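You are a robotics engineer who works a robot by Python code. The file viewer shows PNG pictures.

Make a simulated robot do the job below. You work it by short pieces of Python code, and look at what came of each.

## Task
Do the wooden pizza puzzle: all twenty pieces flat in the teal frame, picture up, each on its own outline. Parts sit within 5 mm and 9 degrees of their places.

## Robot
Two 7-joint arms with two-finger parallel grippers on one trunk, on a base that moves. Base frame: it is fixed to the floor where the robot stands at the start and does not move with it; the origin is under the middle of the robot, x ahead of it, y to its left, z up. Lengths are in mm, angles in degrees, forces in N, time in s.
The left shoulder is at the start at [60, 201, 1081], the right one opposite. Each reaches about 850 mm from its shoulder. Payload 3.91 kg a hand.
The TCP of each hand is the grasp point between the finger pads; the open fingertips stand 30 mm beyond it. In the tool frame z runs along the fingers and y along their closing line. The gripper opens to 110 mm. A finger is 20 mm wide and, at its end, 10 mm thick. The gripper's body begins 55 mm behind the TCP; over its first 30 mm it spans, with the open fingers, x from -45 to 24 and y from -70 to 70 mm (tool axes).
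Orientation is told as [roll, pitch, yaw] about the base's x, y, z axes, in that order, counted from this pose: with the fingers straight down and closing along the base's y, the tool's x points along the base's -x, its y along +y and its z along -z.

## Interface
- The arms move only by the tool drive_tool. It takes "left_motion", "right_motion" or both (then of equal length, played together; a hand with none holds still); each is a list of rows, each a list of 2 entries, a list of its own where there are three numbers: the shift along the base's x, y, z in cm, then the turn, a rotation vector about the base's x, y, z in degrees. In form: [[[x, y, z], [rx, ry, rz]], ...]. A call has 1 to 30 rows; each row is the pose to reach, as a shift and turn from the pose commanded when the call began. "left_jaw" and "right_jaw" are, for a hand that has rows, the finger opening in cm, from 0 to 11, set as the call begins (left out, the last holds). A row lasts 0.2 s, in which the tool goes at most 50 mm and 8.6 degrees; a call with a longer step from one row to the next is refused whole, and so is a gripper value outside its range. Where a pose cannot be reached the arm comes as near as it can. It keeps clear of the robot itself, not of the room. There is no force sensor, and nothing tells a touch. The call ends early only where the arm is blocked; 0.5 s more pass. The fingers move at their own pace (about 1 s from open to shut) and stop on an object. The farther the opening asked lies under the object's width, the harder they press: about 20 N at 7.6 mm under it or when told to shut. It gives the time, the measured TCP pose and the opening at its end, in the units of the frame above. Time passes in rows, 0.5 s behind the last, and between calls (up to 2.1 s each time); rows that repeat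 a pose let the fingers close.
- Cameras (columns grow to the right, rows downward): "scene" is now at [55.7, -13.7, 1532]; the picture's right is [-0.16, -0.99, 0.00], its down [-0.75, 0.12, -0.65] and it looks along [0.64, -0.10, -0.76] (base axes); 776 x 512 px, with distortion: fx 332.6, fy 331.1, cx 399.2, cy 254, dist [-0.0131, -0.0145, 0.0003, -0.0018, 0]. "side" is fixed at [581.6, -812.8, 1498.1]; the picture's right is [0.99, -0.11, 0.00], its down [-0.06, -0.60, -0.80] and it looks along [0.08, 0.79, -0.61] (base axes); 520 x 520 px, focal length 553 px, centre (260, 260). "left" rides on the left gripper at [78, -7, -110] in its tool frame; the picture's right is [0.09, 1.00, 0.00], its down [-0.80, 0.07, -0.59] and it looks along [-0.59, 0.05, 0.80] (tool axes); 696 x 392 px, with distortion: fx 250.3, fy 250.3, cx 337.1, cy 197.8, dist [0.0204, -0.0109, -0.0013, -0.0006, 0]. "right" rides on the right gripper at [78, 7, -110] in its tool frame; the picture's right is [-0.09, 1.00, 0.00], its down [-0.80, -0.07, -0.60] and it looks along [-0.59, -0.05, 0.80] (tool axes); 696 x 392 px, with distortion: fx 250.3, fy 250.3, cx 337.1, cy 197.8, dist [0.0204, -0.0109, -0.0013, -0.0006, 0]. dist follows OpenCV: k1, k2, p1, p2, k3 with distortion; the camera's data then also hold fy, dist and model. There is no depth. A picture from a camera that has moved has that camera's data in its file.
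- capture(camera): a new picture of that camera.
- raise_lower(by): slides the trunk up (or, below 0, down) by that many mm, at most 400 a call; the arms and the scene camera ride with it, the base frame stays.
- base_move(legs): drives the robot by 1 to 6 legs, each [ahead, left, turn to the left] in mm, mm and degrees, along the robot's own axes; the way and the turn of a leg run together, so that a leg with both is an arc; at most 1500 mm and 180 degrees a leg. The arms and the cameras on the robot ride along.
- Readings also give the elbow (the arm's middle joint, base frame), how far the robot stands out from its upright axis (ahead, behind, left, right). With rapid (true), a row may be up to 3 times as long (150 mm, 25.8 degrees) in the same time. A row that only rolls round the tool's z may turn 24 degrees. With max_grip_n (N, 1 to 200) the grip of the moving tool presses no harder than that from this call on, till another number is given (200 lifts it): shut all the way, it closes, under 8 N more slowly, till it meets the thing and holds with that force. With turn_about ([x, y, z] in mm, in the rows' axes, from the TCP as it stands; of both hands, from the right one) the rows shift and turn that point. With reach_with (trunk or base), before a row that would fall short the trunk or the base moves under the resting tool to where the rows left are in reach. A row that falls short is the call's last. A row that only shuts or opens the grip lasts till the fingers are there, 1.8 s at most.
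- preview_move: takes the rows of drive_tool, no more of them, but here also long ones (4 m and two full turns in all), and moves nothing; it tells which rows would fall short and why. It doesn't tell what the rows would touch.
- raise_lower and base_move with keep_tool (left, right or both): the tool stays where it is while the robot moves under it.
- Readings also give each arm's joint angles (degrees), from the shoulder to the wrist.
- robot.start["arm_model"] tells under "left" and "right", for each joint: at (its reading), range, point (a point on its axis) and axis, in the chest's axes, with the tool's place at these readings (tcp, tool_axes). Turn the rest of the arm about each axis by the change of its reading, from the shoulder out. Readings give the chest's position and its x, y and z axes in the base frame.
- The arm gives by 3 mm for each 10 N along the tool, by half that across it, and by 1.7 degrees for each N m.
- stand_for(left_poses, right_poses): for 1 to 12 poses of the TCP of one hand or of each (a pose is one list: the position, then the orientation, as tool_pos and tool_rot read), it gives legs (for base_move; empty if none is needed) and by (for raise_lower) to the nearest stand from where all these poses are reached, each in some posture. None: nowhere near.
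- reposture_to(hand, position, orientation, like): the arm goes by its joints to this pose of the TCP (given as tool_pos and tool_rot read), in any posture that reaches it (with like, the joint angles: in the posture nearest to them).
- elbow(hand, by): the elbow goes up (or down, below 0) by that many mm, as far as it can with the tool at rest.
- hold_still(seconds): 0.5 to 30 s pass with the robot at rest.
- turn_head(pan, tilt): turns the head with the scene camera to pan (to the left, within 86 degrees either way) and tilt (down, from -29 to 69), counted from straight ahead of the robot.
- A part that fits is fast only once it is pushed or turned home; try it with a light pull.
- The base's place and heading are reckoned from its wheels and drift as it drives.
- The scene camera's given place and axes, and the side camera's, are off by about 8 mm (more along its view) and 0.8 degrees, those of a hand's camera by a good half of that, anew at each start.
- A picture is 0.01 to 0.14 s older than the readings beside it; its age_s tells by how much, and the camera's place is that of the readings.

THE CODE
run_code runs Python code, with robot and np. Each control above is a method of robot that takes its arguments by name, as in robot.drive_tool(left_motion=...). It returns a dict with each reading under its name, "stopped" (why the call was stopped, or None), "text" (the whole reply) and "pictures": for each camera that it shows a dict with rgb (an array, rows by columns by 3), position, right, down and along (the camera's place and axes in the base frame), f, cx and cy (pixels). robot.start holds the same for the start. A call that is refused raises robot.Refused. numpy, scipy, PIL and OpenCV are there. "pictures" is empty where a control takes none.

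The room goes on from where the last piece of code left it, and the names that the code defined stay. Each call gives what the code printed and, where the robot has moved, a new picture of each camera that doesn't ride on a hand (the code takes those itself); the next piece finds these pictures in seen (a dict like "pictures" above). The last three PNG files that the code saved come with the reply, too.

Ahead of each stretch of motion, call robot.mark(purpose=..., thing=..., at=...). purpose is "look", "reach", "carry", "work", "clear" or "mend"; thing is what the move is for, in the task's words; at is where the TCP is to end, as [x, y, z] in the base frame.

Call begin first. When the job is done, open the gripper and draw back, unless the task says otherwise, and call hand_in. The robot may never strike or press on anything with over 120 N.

Request:
begin()

```text
The code runs in /workdir/runs/start0.
time: 0.0
left_tool_pos: [459.3, 129.0, 1096.3]
left_tool_rot: [-0.1, 0.2, 0.1]
left_grip_width: 110.1
left_joint angles: [-18.9, 23.8, 1.5, 90.1, -20.2, 74.3, 27.2]
left_elbow: [190.2, 266.4, 1387.4]
right_tool_pos: [414.0, -164.8, 1085.9]
right_tool_rot: [0.0, 0.1, -0.1]
right_grip_width: 110.0
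right_joint angles: [-11.7, 15.4, 6.2, 101.5, -22.0, 70.9, 26.4]
right_elbow: [147.3, -295.5, 1393.4]
trunk travel left (down, up): [-525.0, 65.0]
robot x, y, heading: [3.0, -0.7, -0.1]
stands out: [509.0, 287.0, 336.0, 366.0]
chest position: [2.0, -1.9, 1080.9]
chest axes: [[1.0, 0.0, -0.0017], [0.0, 1.0, 0.0001], [0.0017, -0.0001, 1.0]]
head pan, tilt: [-9.2, 49.5]
at 0 s; pictures: scene, side
```

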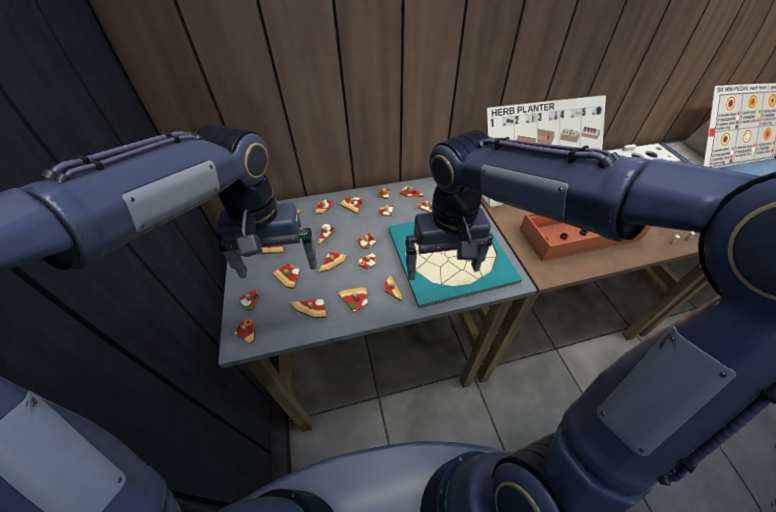

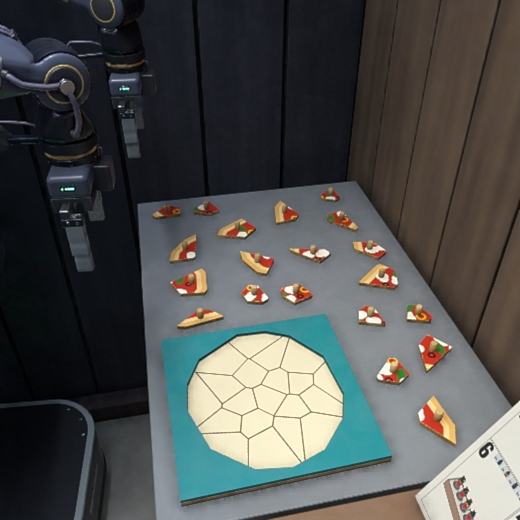

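```python
import numpy as np, cv2, json, time
from PIL import Image
print(robot.start.keys())
print(robot.start['text'])
print(json.dumps(robot.start['arm_model'],default=str))
P0={}
for c in ['scene','side','left','right']:
    r=robot.capture(camera=c)
    P0[c]=r['pictures'][c]
    print(c,{k:v for k,v in P0[c].items() if k!='rgb'})
    Image.fromarray(P0[c]['rgb']).save(f'p0_{c}.png')
def up(img,k,name,box=None):
    if box is not None: img=img[box[1]:box[3],box[0]:box[2]]
    Image.fromarray(img).resize((int(img.shape[1]*k),int(img.shape[0]*k)),Image.LANCZOS).save(name)
up(P0['left']['rgb'],2,'l.png');up(P0['right']['rgb'],2,'r.png');up(P0['side']['rgb'],4,'s.png',(130,170,490,520))
```

```text
dict_keys(['stopped', 'text', 'time', 'left_tool_pos', 'left_tool_rot', 'left_grip_width', 'left_joint angles', 'left_elbow', 'right_tool_pos', 'right_tool_rot', 'right_grip_width', 'right_joint angles', 'right_elbow', 'trunk travel left (down, up)', 'robot x, y, heading', 'stands out', 'chest position', 'chest axes', 'head pan, tilt', 'pictures', 'arm_model'])
time: 0.0
left_tool_pos: [459.3, 129.0, 1096.3]
left_tool_rot: [-0.1, 0.2, 0.1]
left_grip_width: 110.1
left_joint angles: [-18.9, 23.8, 1.5, 90.1, -20.2, 74.3, 27.2]
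left_elbow: [190.2, 266.4, 1387.4]
right_tool_pos: [414.0, -164.8, 1085.9]
right_tool_rot: [0.0, 0.1, -0.1]
right_grip_width: 110.0
right_joint angles: [-11.7, 15.4, 6.2, 101.5, -22.0, 70.9, 26.4]
right_elbow: [147.3, -295.5, 1393.4]
trunk travel left (down, up): [-525.0, 65.0]
robot x, y, heading: [3.0, -0.7, -0.1]
stands out: [509.0, 287.0, 336.0, 366.0]
chest position: [2.0, -1.9, 1080.9]
chest axes: [[1.0, 0.0, -0.0017], [0.0, 1.0, 0.0001], [0.0017, -0.0001, 1.0]]
head pan, tilt: [-9.2, 49.5]
{"left": {"at": [-18.88, 23.78, 1.52, 90.05, -20.17, 74.32, 27.19], "range": [[-129.0, 129.0], [-84.0, 118.0], [-147.0, 147.0], [2.0, 152.0], [-164.0, 164.0], [-115.0, 115.0], [-172.0, 172.0]], "point": [[58.4, 146.3, -150.9], [58.1, 201.5, 0.3], [96.7, 220.9, 92.1], [186.6, 266.2, 306.2], [272.2, 222.3, 279.4], [454.0, 128.9, 222.6], [454.2, 128.9, 152.6]], "axis": [[-0.0016, 0.343, 0.9393], [0.3241, 0.8888, -0.324], [-0.38, -0.1913, -0.905], [0.3469, 0.8775, -0.3312], [-0.8572, 0.44, 0.2679], [0.4569, 0.8895, 0.001], [-0.0027, 0.0003, 1.0]], "slides": [false, false, false, false, false, false, false], "tcp": [454.6, 128.9, 17.6], "tool_axes": [[-1.0, -0.0001, -0.0027], [-0.0001, 1.0, -0.0003], [0.0027, -0.0003, -1.0]]}, "right": {"at": [-11.73, 15.38, 6.18, 101.49, -21.97, 70.93, 26.45], "range": [[-129.0, 129.0], [-84.0, 118.0], [-147.0, 147.0], [2.0, 152.0], [-164.0, 164.0], [-115.0, 115.0], [-172.0, 172.0]], "point": [[58.4, -146.1, -150.8], [58.1, -201.3, 0.3], [84.3, -229.7, 94.1], [145.4, -295.9, 312.9], [230.0, -253.9, 280.5], [409.7, -164.6, 211.6], [409.9, -164.6, 141.6]], "axis": [[0.0016, 0.3428, -0.9394], [-0.2039, 0.9198, 0.3353], [0.2582, -0.2798, 0.9247], [-0.3043, 0.8849, 0.3528], [0.8471, 0.4207, -0.3247], [-0.4452, 0.8954, -0.0012], [0.0024, -0.0001, -1.0]],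 "slides": [false, false, false, false, false, false, false], "tcp": [410.2, -164.6, 6.6], "tool_axes": [[-1.0, 0.0002, -0.0024], [0.0002, 1.0, -0.0001], [0.0024, -0.0001, -1.0]]}}
scene {'position': array([  55.7,  -13.7, 1532. ]), 'right': array([-1.606e-01, -9.870e-01,  2.000e-04]), 'down': array([-0.7522,  0.1223, -0.6475]), 'along': array([ 0.6391, -0.1041, -0.762 ]), 'f': 332.6, 'cx': 399.2, 'cy': 254.0, 'fy': 331.1, 'dist': array([-0.0131, -0.0145,  0.0003, -0.0018,  0.    ]), 'model': 'radial', 'age_s': 0.028}
side {'position': array([ 581.6, -812.8, 1498.1]), 'right': array([ 0.9943, -0.1065,  0.    ]), 'down': array([-0.0646, -0.6032, -0.795 ]), 'along': array([ 0.0846,  0.7904, -0.6067]), 'f': 553.3, 'cx': 260.0, 'cy': 260.0, 'age_s': 0.103}
left {'position': array([ 379.6,  121.8, 1205.6]), 'right': array([-8.91e-02,  9.96e-01, -3.00e-04]), 'down': array([0.8014, 0.0718, 0.5938]), 'along': array([ 0.5915,  0.0528, -0.8046]), 'f': 250.3, 'cx': 337.1, 'cy': 197.8, 'fy': 250.3, 'dist': array([ 0.0204, -0.0109, -0.0013, -0.0006,  0.    ]), 'model': 'radial', 'age_s': 0.046}
right {'position': array([ 336.3, -158.3, 1193.8]), 'right': array([0.0889, 0.996 , 0.001 ]), 'down': array([ 0.8021, -0.0721,  0.5929]), 'along': array([ 0.5906, -0.052 , -0.8053]), 'f': 250.3, 'cx': 337.1, 'cy': 197.8, 'fy': 250.3, 'dist': array([ 0.0204, -0.0109, -0.0013, -0.0006,  0.    ]), 'model': 'radial', 'age_s': 0.051}
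at 0 s; pictures: l.png, r.png, s.png
```

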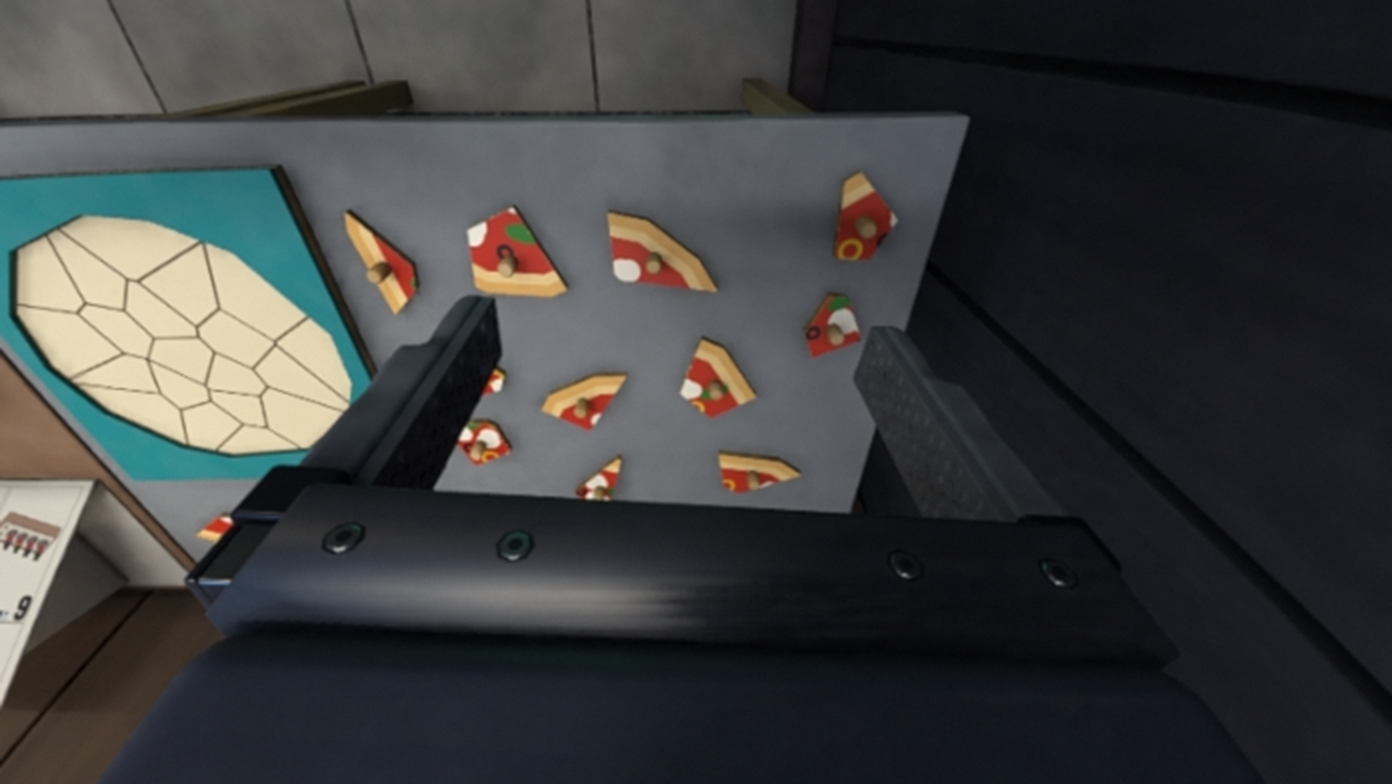

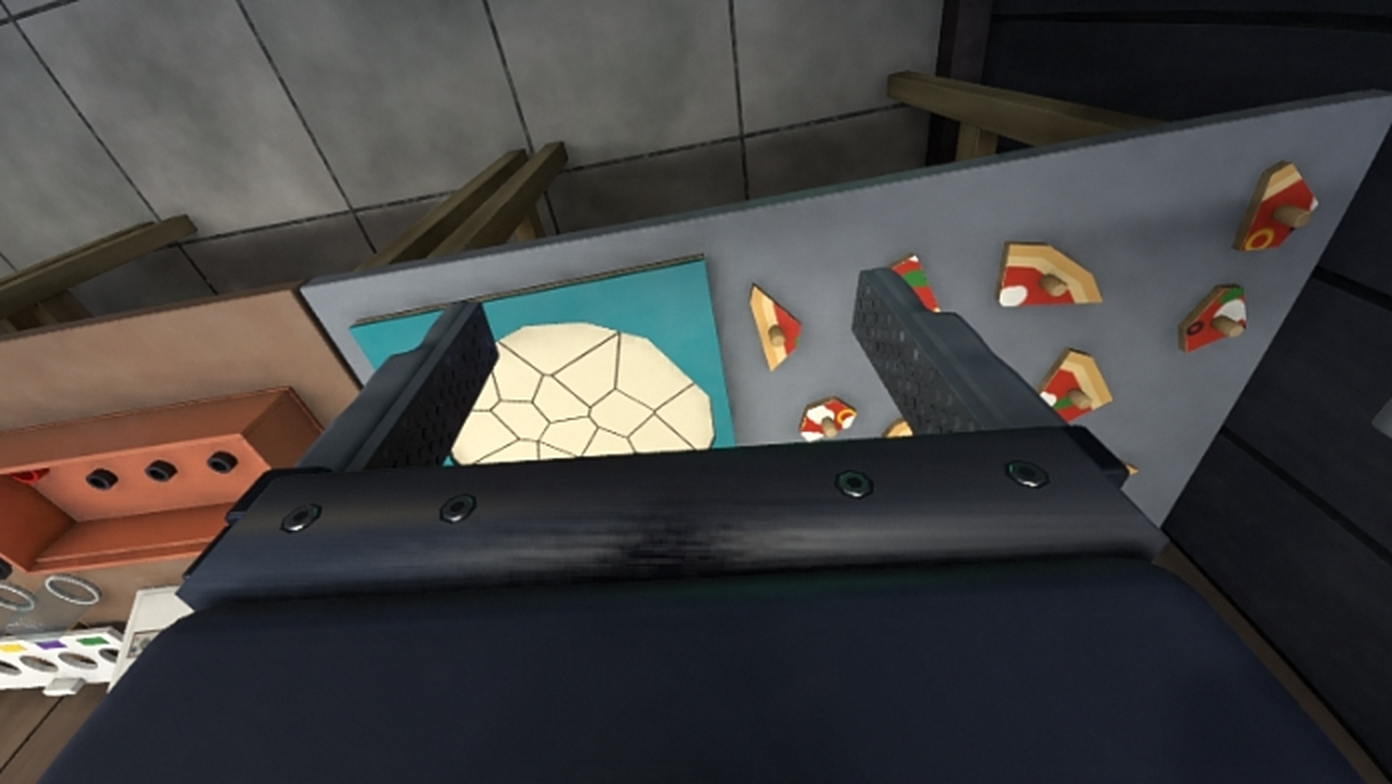

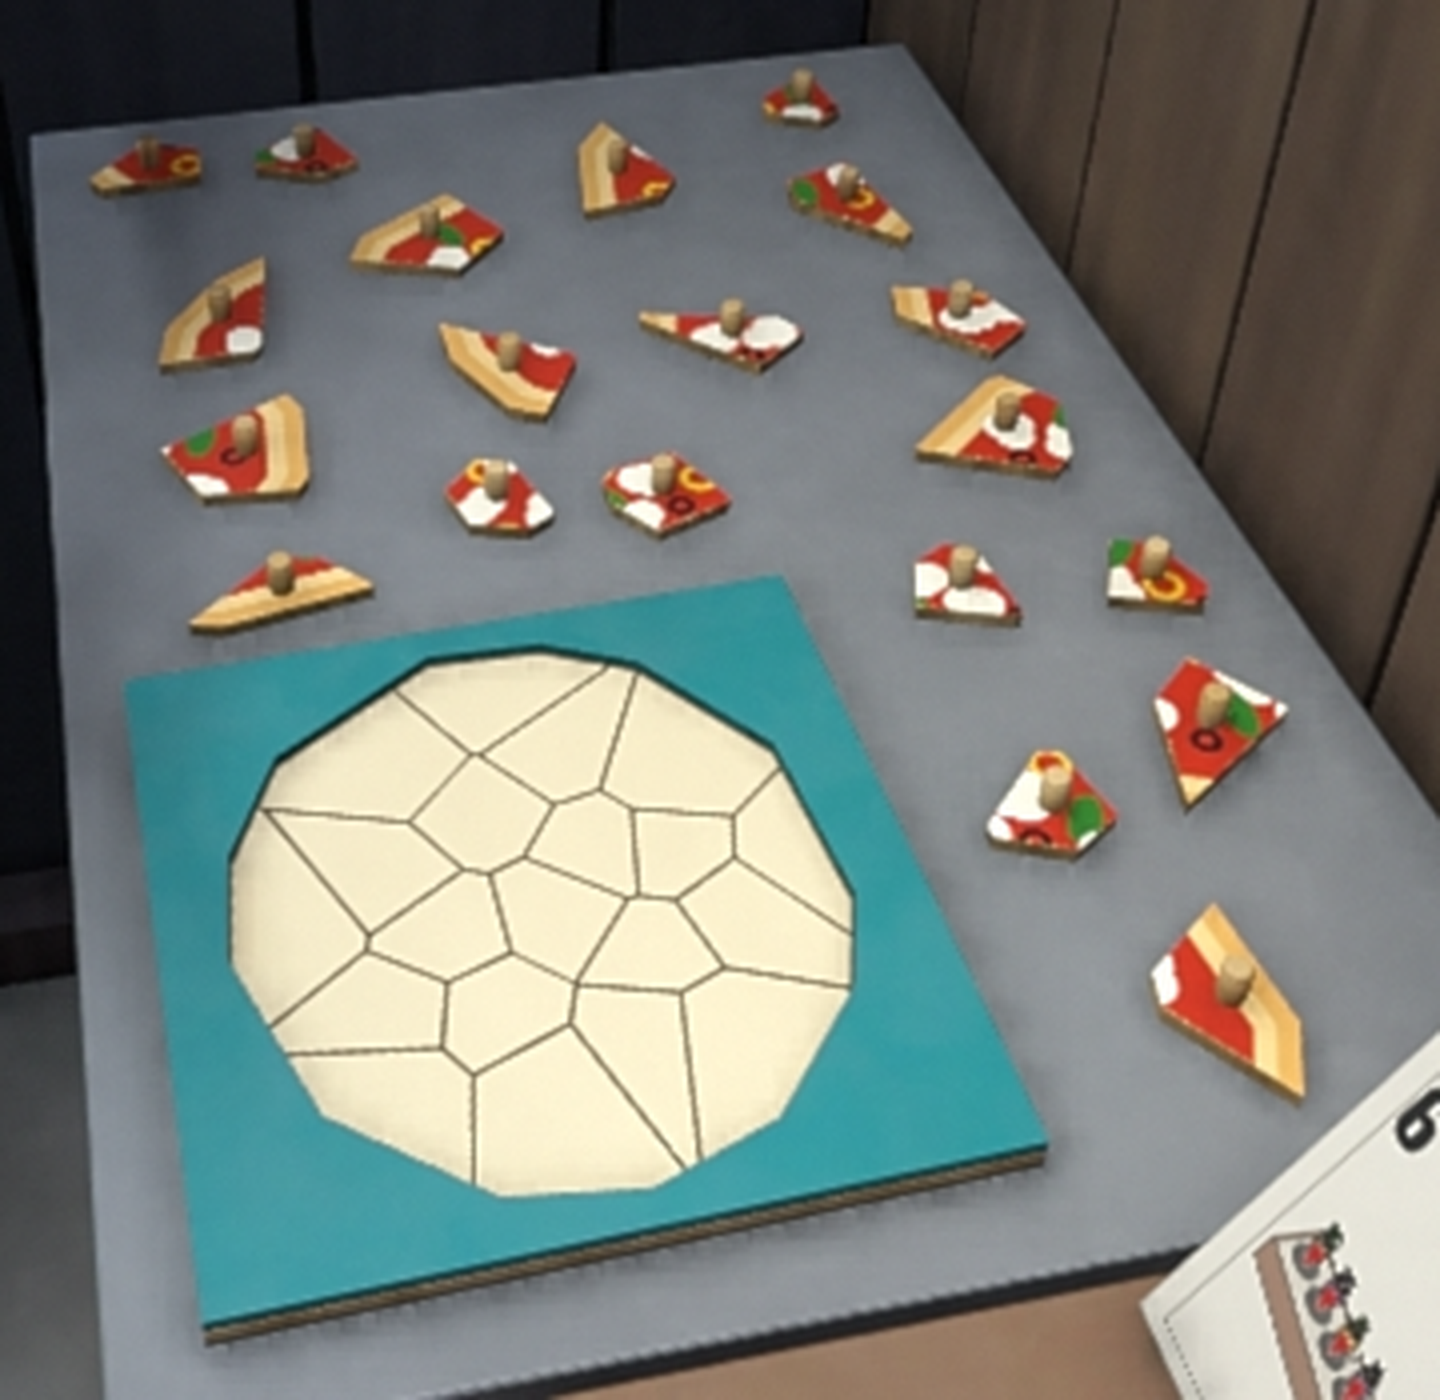

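```python
from scipy.spatial.transform import Rotation as Rot
from scipy.optimize import least_squares
def camR(p):
    R=np.stack([p['right'],p['down'],p['along']],1).astype(float)
    U,_,Vt=np.linalg.svd(R); return U@Vt
def proj(p,X):
    X=np.asarray(X,float); c=(X-p['position'])@camR(p)
    x=c[...,0]/c[...,2]; y=c[...,1]/c[...,2]
    if 'dist' in p:
        k1,k2,p1,p2,k3=p['dist']; r2=x*x+y*y; d=1+k1*r2+k2*r2*r2+k3*r2**3
        x,y=x*d+2*p1*x*y+p2*(r2+2*x*x), y*d+p1*(r2+2*y*y)+2*p2*x*y
    return np.stack([p['f']*x+p['cx'],p.get('fy',p['f'])*y+p['cy']],-1)
def ray(p,uv):
    uv=np.asarray(uv,float); xd=(uv[...,0]-p['cx'])/p['f']; yd=(uv[...,1]-p['cy'])/p.get('fy',p['f'])
    x,y=xd.copy(),yd.copy()
    if 'dist' in p:
        k1,k2,p1,p2,k3=p['dist']
        for _ in range(15):
            r2=x*x+y*y; d=1+k1*r2+k2*r2*r2+k3*r2**3
            x,y=(xd-2*p1*x*y-p2*(r2+2*x*x))/d,(yd-p1*(r2+2*y*y)-2*p2*x*y)/d
    return np.stack([x,y,np.ones_like(x)],-1)@camR(p).T
def bp(p,uv,z):
    d=ray(p,uv); t=(z-p['position'][2])/d[...,2]; return p['position']+d*t[...,None]
def tri(obs):
    A=np.zeros((3,3));b=np.zeros(3)
    for p,uv in obs:
        d=ray(p,uv); d/=np.linalg.norm(d); M=np.eye(3)-np.outer(d,d); A+=M;b+=M@p['position']
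    X=np.linalg.solve(A,b); return X,[np.round(proj(p,X)-uv,1) for p,uv in obs]
S=lambda x,y:np.array([130+(x+.5)/4-.5,170+(y+.5)/4-.5]); H=lambda x,y:np.array([(x+.5)/2-.5,(y+.5)/2-.5])
s,l,r_,sc=P0['side'],P0['left'],P0['right'],P0['scene']
print('frame c near-left',tri([(s,S(125,682)),(l,H(272,168)),(r_,H(703,260)),(sc,np.array([418,305]))]))
print('frame c near-right',tri([(s,S(204,1324)),(r_,H(353,326)),(sc,np.array([521,279]))]))
print('table nl',tri([(s,S(30,134)),(l,H(969,116)),(sc,np.array([219,364]))]))
print('vertex',tri([(s,S(412,822)),(l,H(219,309)),(r_,H(618,390))]))
print('vertex',tri([(s,S(474,754)),(l,H(275,343)),(r_,H(655,411))]))
up(P0['scene']['rgb'],4,'sc.png',(200,160,560,380))
```

```text
frame c near-left (array([ 482.66718826, -141.99392611,  826.44234936]), [array([-2. ,  0.7]), array([ 5.8, -2.3]), array([4.8, 1.2]), array([ 4.6, -2.8])])
frame c near-right (array([ 516.03950263, -427.28251661,  822.1026726 ]), [array([-3.5,  0.5]), array([9.2, 0.8]), array([ 4.2, -1.4])])
table nl (array([411.00736013, 334.97206253, 807.39867222]), [array([-0.2,  1.1]), array([ 4. , -1.6]), array([ 1.3, -1.6])])
vertex (array([ 599.05612514, -232.48847495,  827.92428642]), [array([-1. ,  0.8]), array([ 0.7, -1.8]), array([0.3, 2.6])])
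vertex (array([ 627.0463081 , -200.40418127,  827.82178517]), [array([-0.5,  1.1]), array([-0.3, -2.3]), array([1.1, 2.8])])
at 0 s; pictures: sc.png
```

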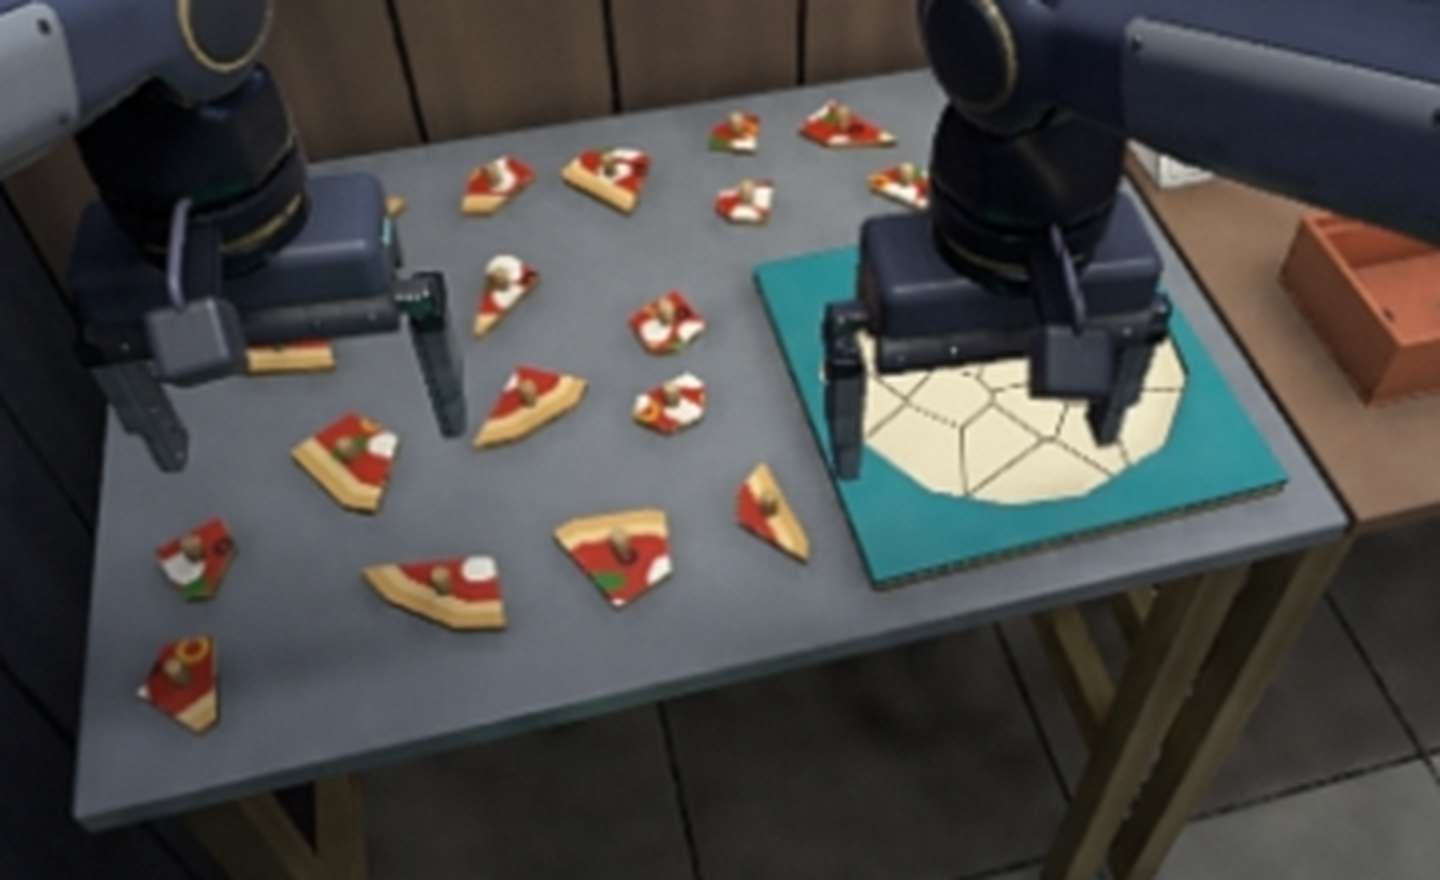

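```python
def rect(p,z,x0,x1,y0,y1,k=2.0,interp=cv2.INTER_CUBIC):
    # top view: up = +x, left = +y
    xs=x1-(np.arange(int((x1-x0)*k))+.5)/k; ys=y1-(np.arange(int((y1-y0)*k))+.5)/k
    X,Y=np.meshgrid(xs,ys,indexing='ij'); W=np.stack([X,Y,np.full_like(X,z)],-1)
    uv=proj(p,W).astype(np.float32)
    c=(W-p['position'])@camR(p); bad=(c[...,2]<1)|(np.hypot(c[...,0],c[...,1])>1.9*c[...,2]); uv[bad]=-10
    return cv2.remap(p['rgb'],uv[...,0],uv[...,1],interp)
def grid(im,x0,x1,y0,y1,k,step=100):
    im=im.copy()
    for x in range(int(np.ceil(x0/step))*step,int(x1),step):
        v=int((x1-x)*k); cv2.line(im,(0,v),(12,v),(255,255,0),1); cv2.putText(im,str(x),(14,v+4),0,0.4,(255,255,0),1)
    for y in range(int(np.ceil(y0/step))*step,int(y1),step):
        u=int((y1-y)*k); cv2.line(im,(u,0),(u,12),(255,255,0),1); cv2.putText(im,str(y),(u-12,24),0,0.4,(255,255,0),1)
    return im
B=(380,1050,-520,420)
for n in ['side','scene','left']:
    Image.fromarray(grid(rect(P0[n],820,*B,k=1.6),*B,1.6)).save(f'rect_{n}.png')
```

```text
at 0 s; pictures: rect_side.png, rect_scene.png, rect_left.png
```

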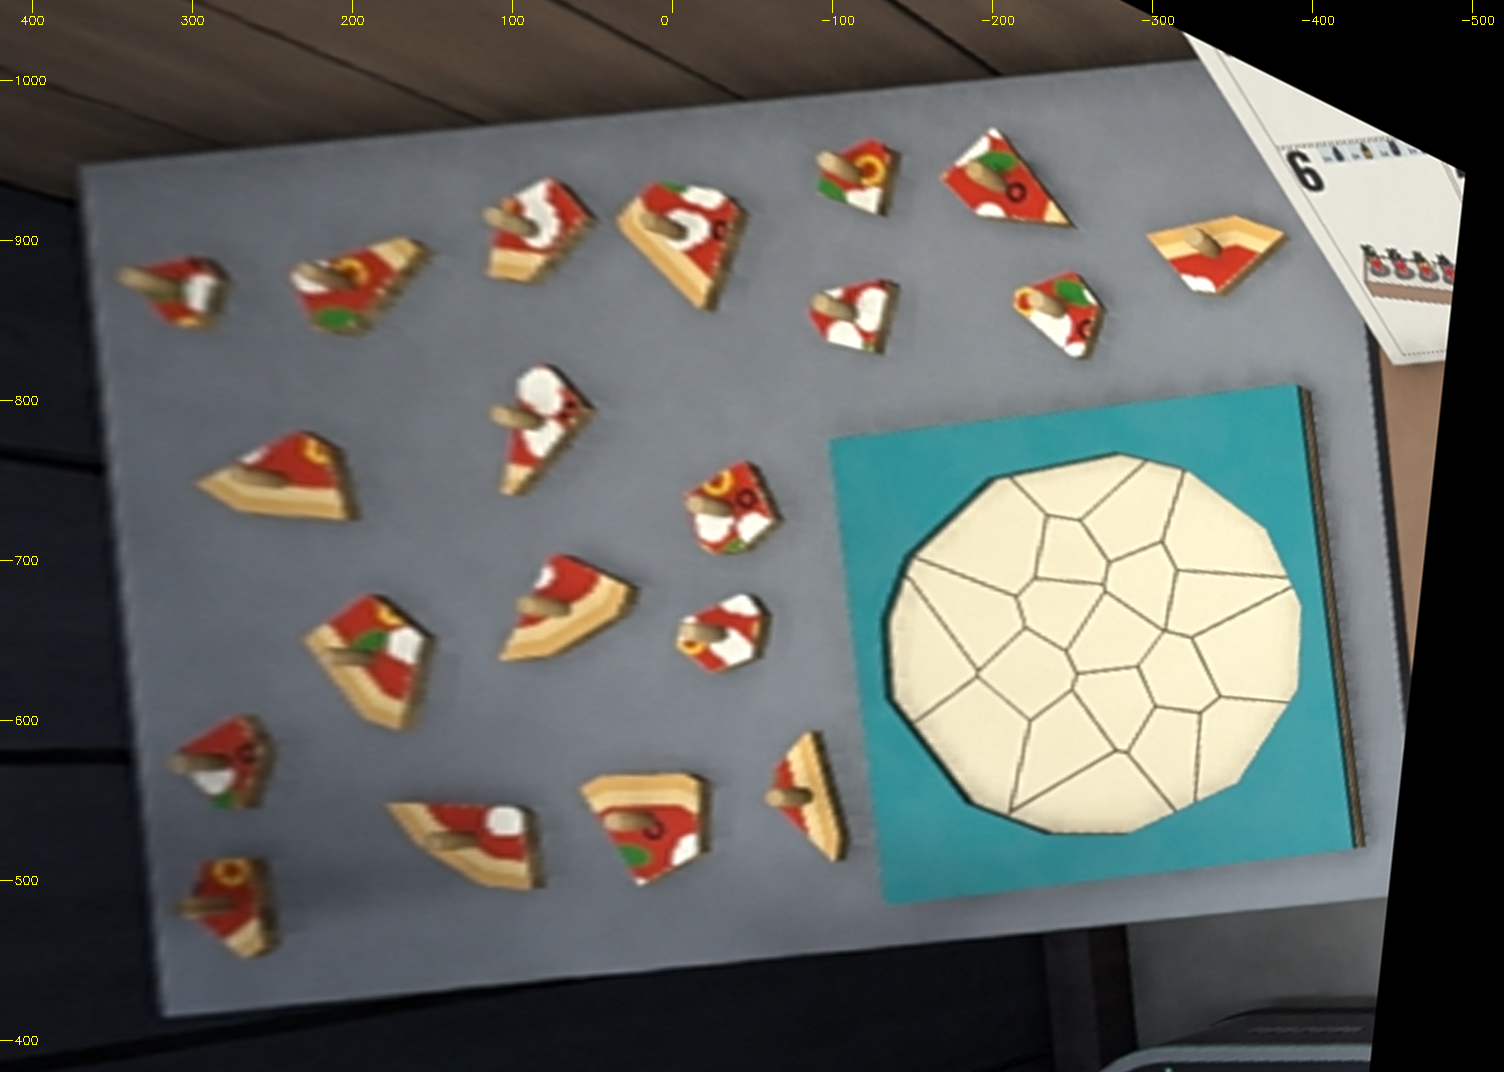

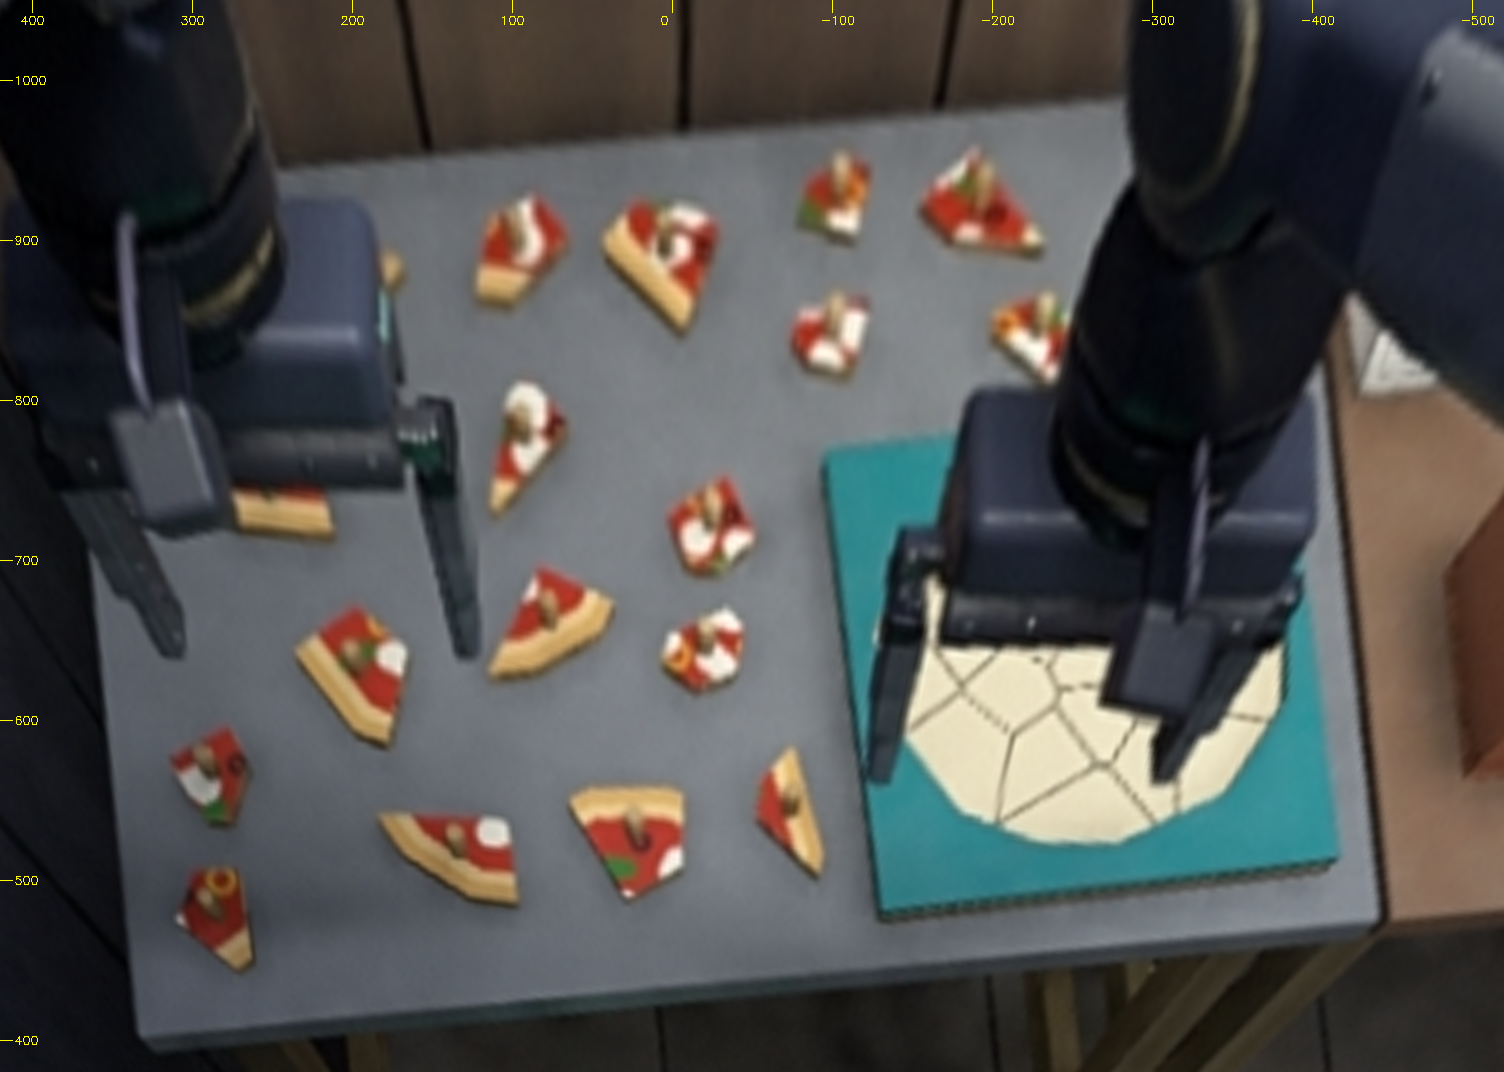

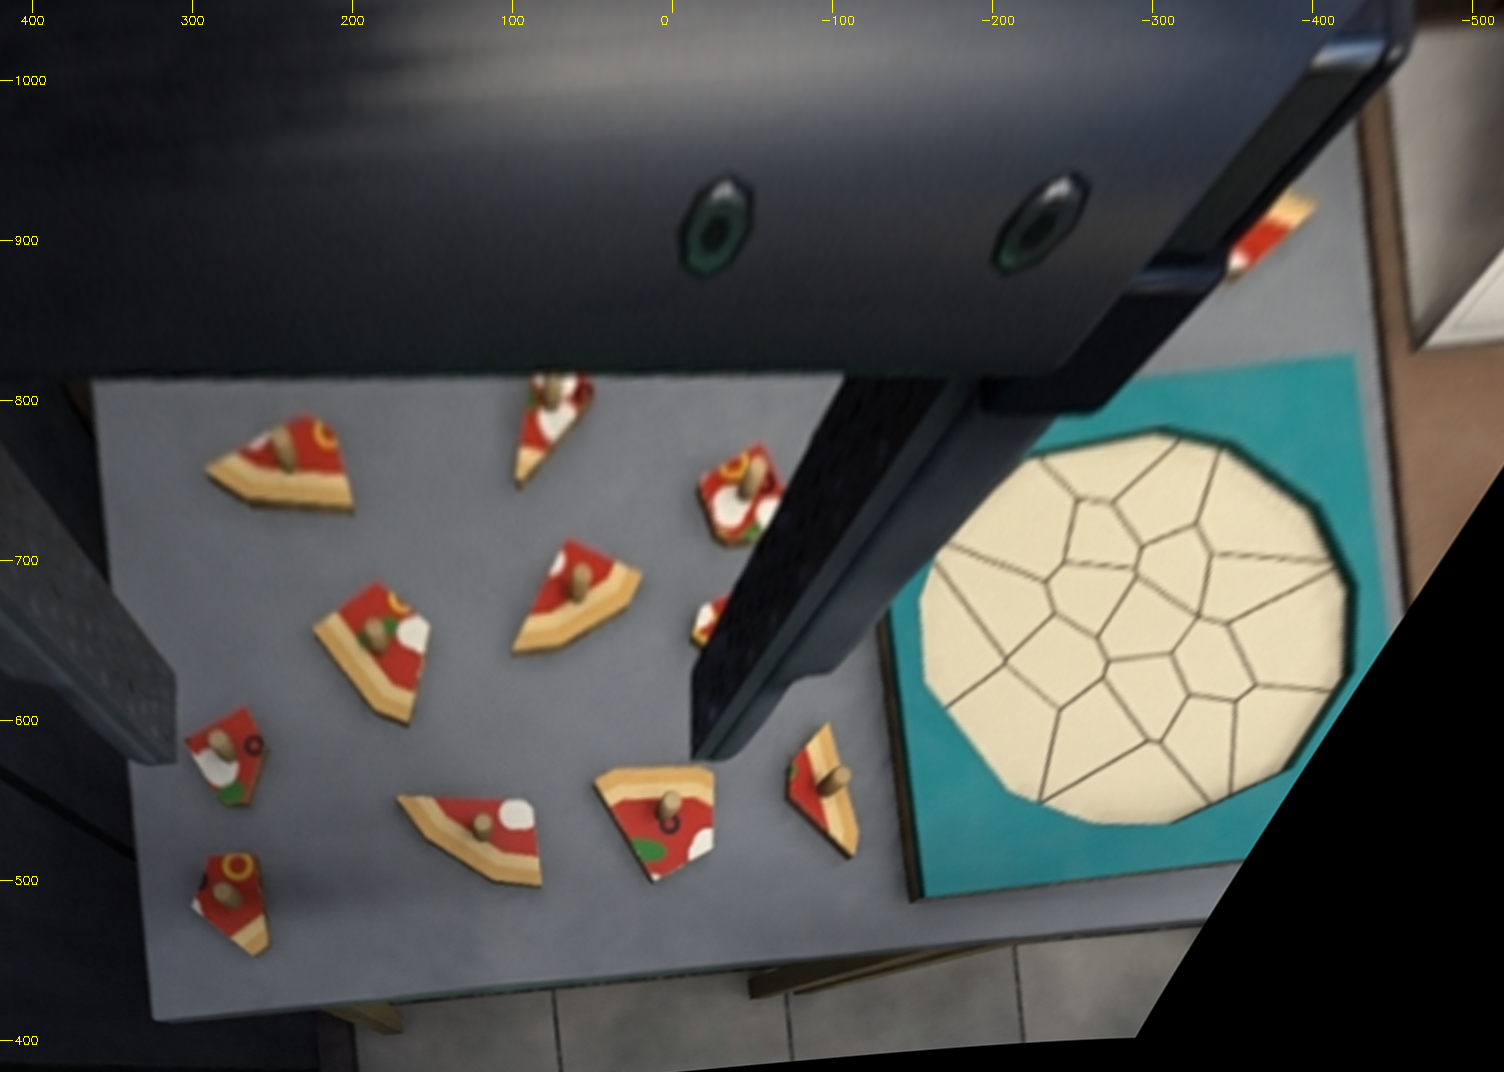

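```python
B2=(500,810,-440,-110)
Image.fromarray(grid(rect(P0['side'],824,*B2,k=4),*B2,4,50)).save('a.png')
up(P0['left']['rgb'],6,'b.png',(0,70,220,260))
up(P0['right']['rgb'],5,'c.png',(160,115,460,245))
r=robot.capture(camera='side'); d=r['pictures']['side']['rgb'].astype(float)-P0['side']['rgb']; print(d.std(),np.abs(d).max())
```

```text
1.1181763888734648 5.0
at 0 s; pictures: a.png, b.png, c.png
```

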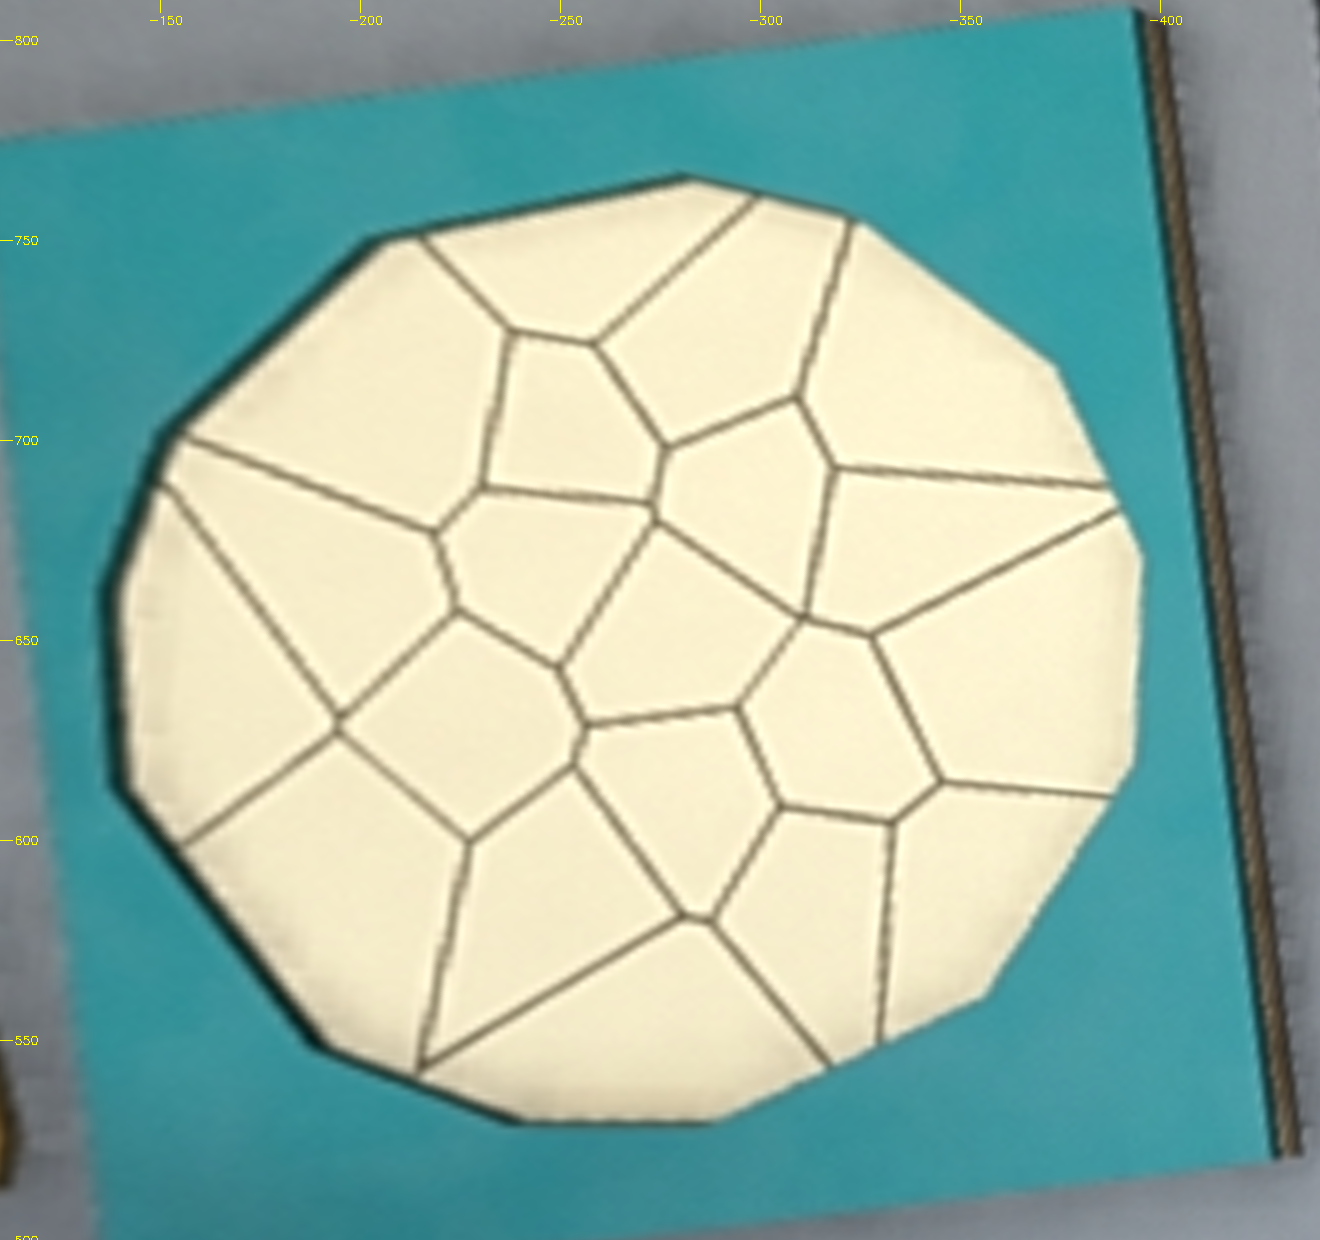

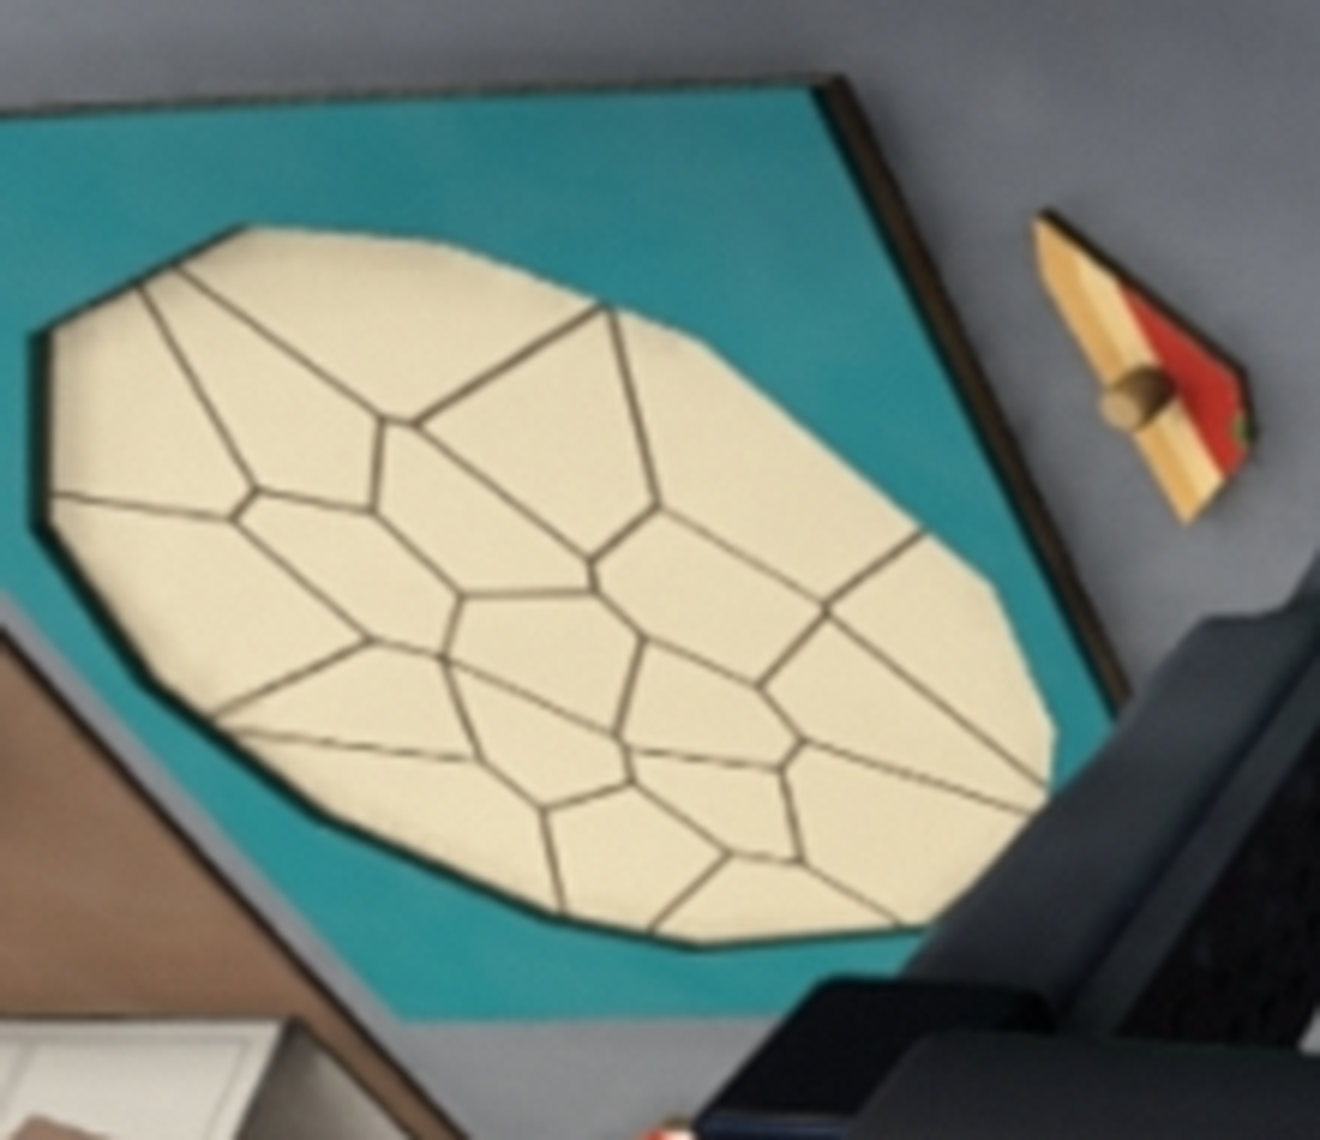

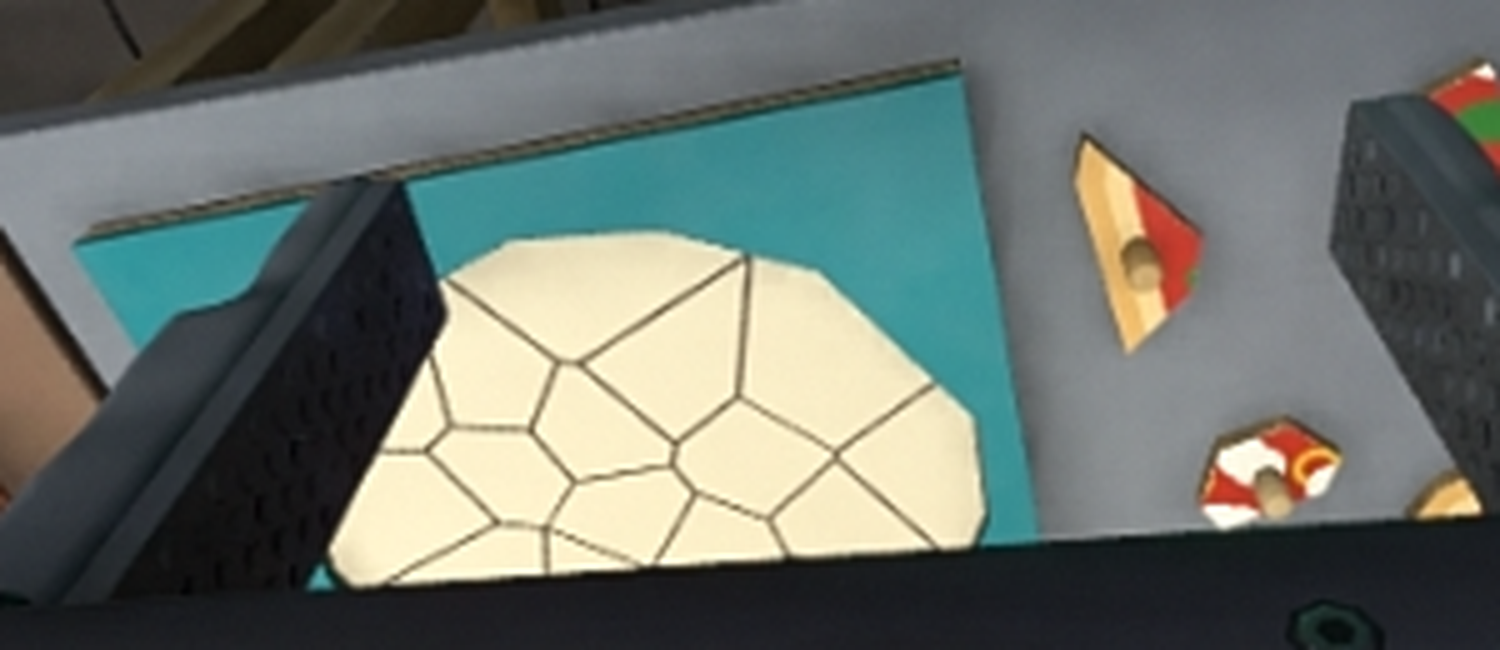

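```python
from scipy.ndimage import map_coordinates, gaussian_filter
A=lambda u,v:np.array([810-(v+.5)/4,-110-(u+.5)/4])
Vpx=dict(a=(511,331),b=(596,344),c=(665,448),d=(797,397),e=(834,467),f=(652,503),g=(483,488),h=(436,532),i=(457,610),j=(559,667),k=(656,520),l=(806,617),m=(872,636),n=(738,707),o=(587,726),p=(573,765),q1=(339,718),q2=(337,732),r=(470,841),s=(682,915),s2=(712,921),t=(781,806),u=(893,823),v=(942,782),
 B1=(421,236),B2=(758,198),B3=(850,222),B4=(1108,487),B5=(1117,512),B6=(1110,797),B7=(881,1042),B8=(832,1066),B9=(419,1072),B9b=(420,1070),B10=(185,845),B11=(163,483),B12=(184,436))
Rpx=[(372,238),(686,172),(860,220),(1057,367),(1143,555),(1135,765),(986,997),(718,1123),(512,1125),(312,1045),(108,785),(100,585),(158,432)]
Lb=lambda x,y:np.array([(x+.5)/6-.5,70+(y+.5)/6-.5]); Rc=lambda x,y:np.array([160+(x+.5)/5-.5,115+(y+.5)/5-.5]); Sc=lambda x,y:np.array([200+(x+.5)/4-.5,160+(y+.5)/4-.5])
obs0={'left':{k:Lb(*v) for k,v in dict(a=(801,860),b=(728,853),c=(633,783),d=(545,808),e=(480,759),g=(782,768),h=(804,741),i=(759,686),j=(643,638),l=(445,657),m=(372,639),n=(461,597),o=(596,592),p=(592,562),r=(657,509),s=(415,423),s2=(384,418),t=(373,511),u=(256,490),v=(234,519)).items()},
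 'right':{k:Rc(*v) for k,v in dict(i=(770,519),j=(694,493),l=(546,529),m=(497,523),n=(575,483),o=(673,464),p=(677,444),r=(739,397),s=(581,363),s2=(559,361),t=(532,431),u=(451,427),v=(428,451)).items()},
 'scene':{k:Sc(*v) for k,v in dict(r=(963,428),p=(992,405),s=(1043,439)).items()},
 'side':{k:proj(P0['side'],np.r_[A(*v),824]) for k,v in Vpx.items() if k[0]!='B'}}
# frame top corners, table corners, piece corners
obs0['side'].update(F0=S(125,682),F1=S(204,1324),F2=S(1047,1143),F3=S(781,574),T0=S(30,134))
obs0['left'].update(F0=Lb(811,88),F2=Lb(400,1024),T0=H(969,116))
obs0['right'].update(F0=Rc(961,73),F1=Rc(74,244),T1=H(300,289))
obs0['scene'].update(F0=Sc(876,582),F1=Sc(1288,480),F3=Sc(755,266),T0=Sc(74,815),T1=Sc(1347,524))
Rs=lambda u,v,n:proj(P0[n],np.array([1050-(v+.5)/1.6,420-(u+.5)/1.6,820]))
for nm,(a_,b_,c_) in dict(W0=((506,821),(492,831),(517,814)),W1=((228,872),(221,880),(238,866)),W2=((403,644),(391,656),(412,633)),W3=((654,828),(640,840),(669,824)),W4=((1016,192),(997,211),None),W5=((632,856),(620,867),(649,850))).items():
    obs0['side'][nm]=Rs(*a_,'side'); obs0['scene'][nm]=Rs(*b_,'scene')
    if c_: obs0['left'][nm]=Rs(*c_,'left')
def adj(p,d):
    q=dict(p); R=camR(p); R2=R@Rot.from_rotvec(np.radians(d[3:6])).as_matrix()
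    q['position']=p['position']+R@d[:3]; q['right'],q['down'],q['along']=R2.T; return q
names=sorted({k for o in obs0.values() for k in o})
X0={}
for k in names:
    c=[c for c in ['side','scene','left','right'] if k in obs0[c]][0]; X0[k]=bp(P0[c],obs0[c][k],822)[:2]
cams=['side','scene','left','right']
def zof(k,z): return z[0] if k[0]=='T' else z[0]+z[1] if k[0]=='W' else z[0]+z[3] if k[0]=='F' else z[0]+z[2]
def res(x):
    z=x[24:28]; out=[]
    for ci,c in enumerate(cams):
        q=adj(P0[c],x[6*ci:6*ci+6])
        for k,uv in obs0[c].items():
            i=names.index(k); out+=list((proj(q,np.r_[x[28+2*i:30+2*i],zof(k,z)])-uv)/0.3)
        sp,sr=(5,0.5) if ci<2 else (2.8,0.3)
        out+=list(x[6*ci:6*ci+3]/(sp*np.array([1,1,1.6])))+list(x[6*ci+3:6*ci+6]/sr)
    return np.array(out)
x0=np.r_[np.zeros(24),815,6,6,11,np.concatenate([X0[k] for k in names])]
sol=least_squares(res,x0,loss='soft_l1'); x=sol.x
print(np.round(x[:24].reshape(4,6),2),x[24:28],np.sqrt(np.mean(sol.fun**2)))
print(np.sqrt(np.diag(np.linalg.inv(sol.jac.T@sol.jac)))[:28].round(2))
CAL={c:x[6*i:6*i+6].copy() for i,c in enumerate(cams)}
for k in ['F0','F1','F2','F3','T0','T1']: print(k,x[28+2*names.index(k):30+2*names.index(k)])
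Z0=x[24:28].copy(); XS={k:x[28+2*i:30+2*i].copy() for i,k in enumerate(names)}
```

```text
[[-5.4  -4.12 -8.24 -0.31  0.12  0.13]
 [ 3.32 -6.53 -6.05  0.12  0.73 -0.35]
 [-0.33 -5.36  3.47  0.17  0.02  0.21]
 [ 1.62  1.73  4.63  0.13  0.26 -0.17]] [815.54934723   8.14978876   9.06304952  13.87425277] 0.6415743606369505
[5.68 4.77 8.81 0.19 0.21 0.19 4.33 4.48 5.87 0.21 0.29 0.19 2.55 3.73
 4.19 0.19 0.16 0.19 2.72 3.05 4.21 0.26 0.31 0.22 5.88 1.41 1.71 1.69]
F0 [ 480.58816739 -145.82051907]
F1 [ 514.8883517  -434.45610185]
F2 [ 802.75621031 -401.1037297 ]
F3 [ 769.09895797 -111.63112439]
T0 [409.29885085 323.20735956]
T1 [ 484.12214373 -467.16654648]
at 0 s; pictures: none, as the robot has not moved
```

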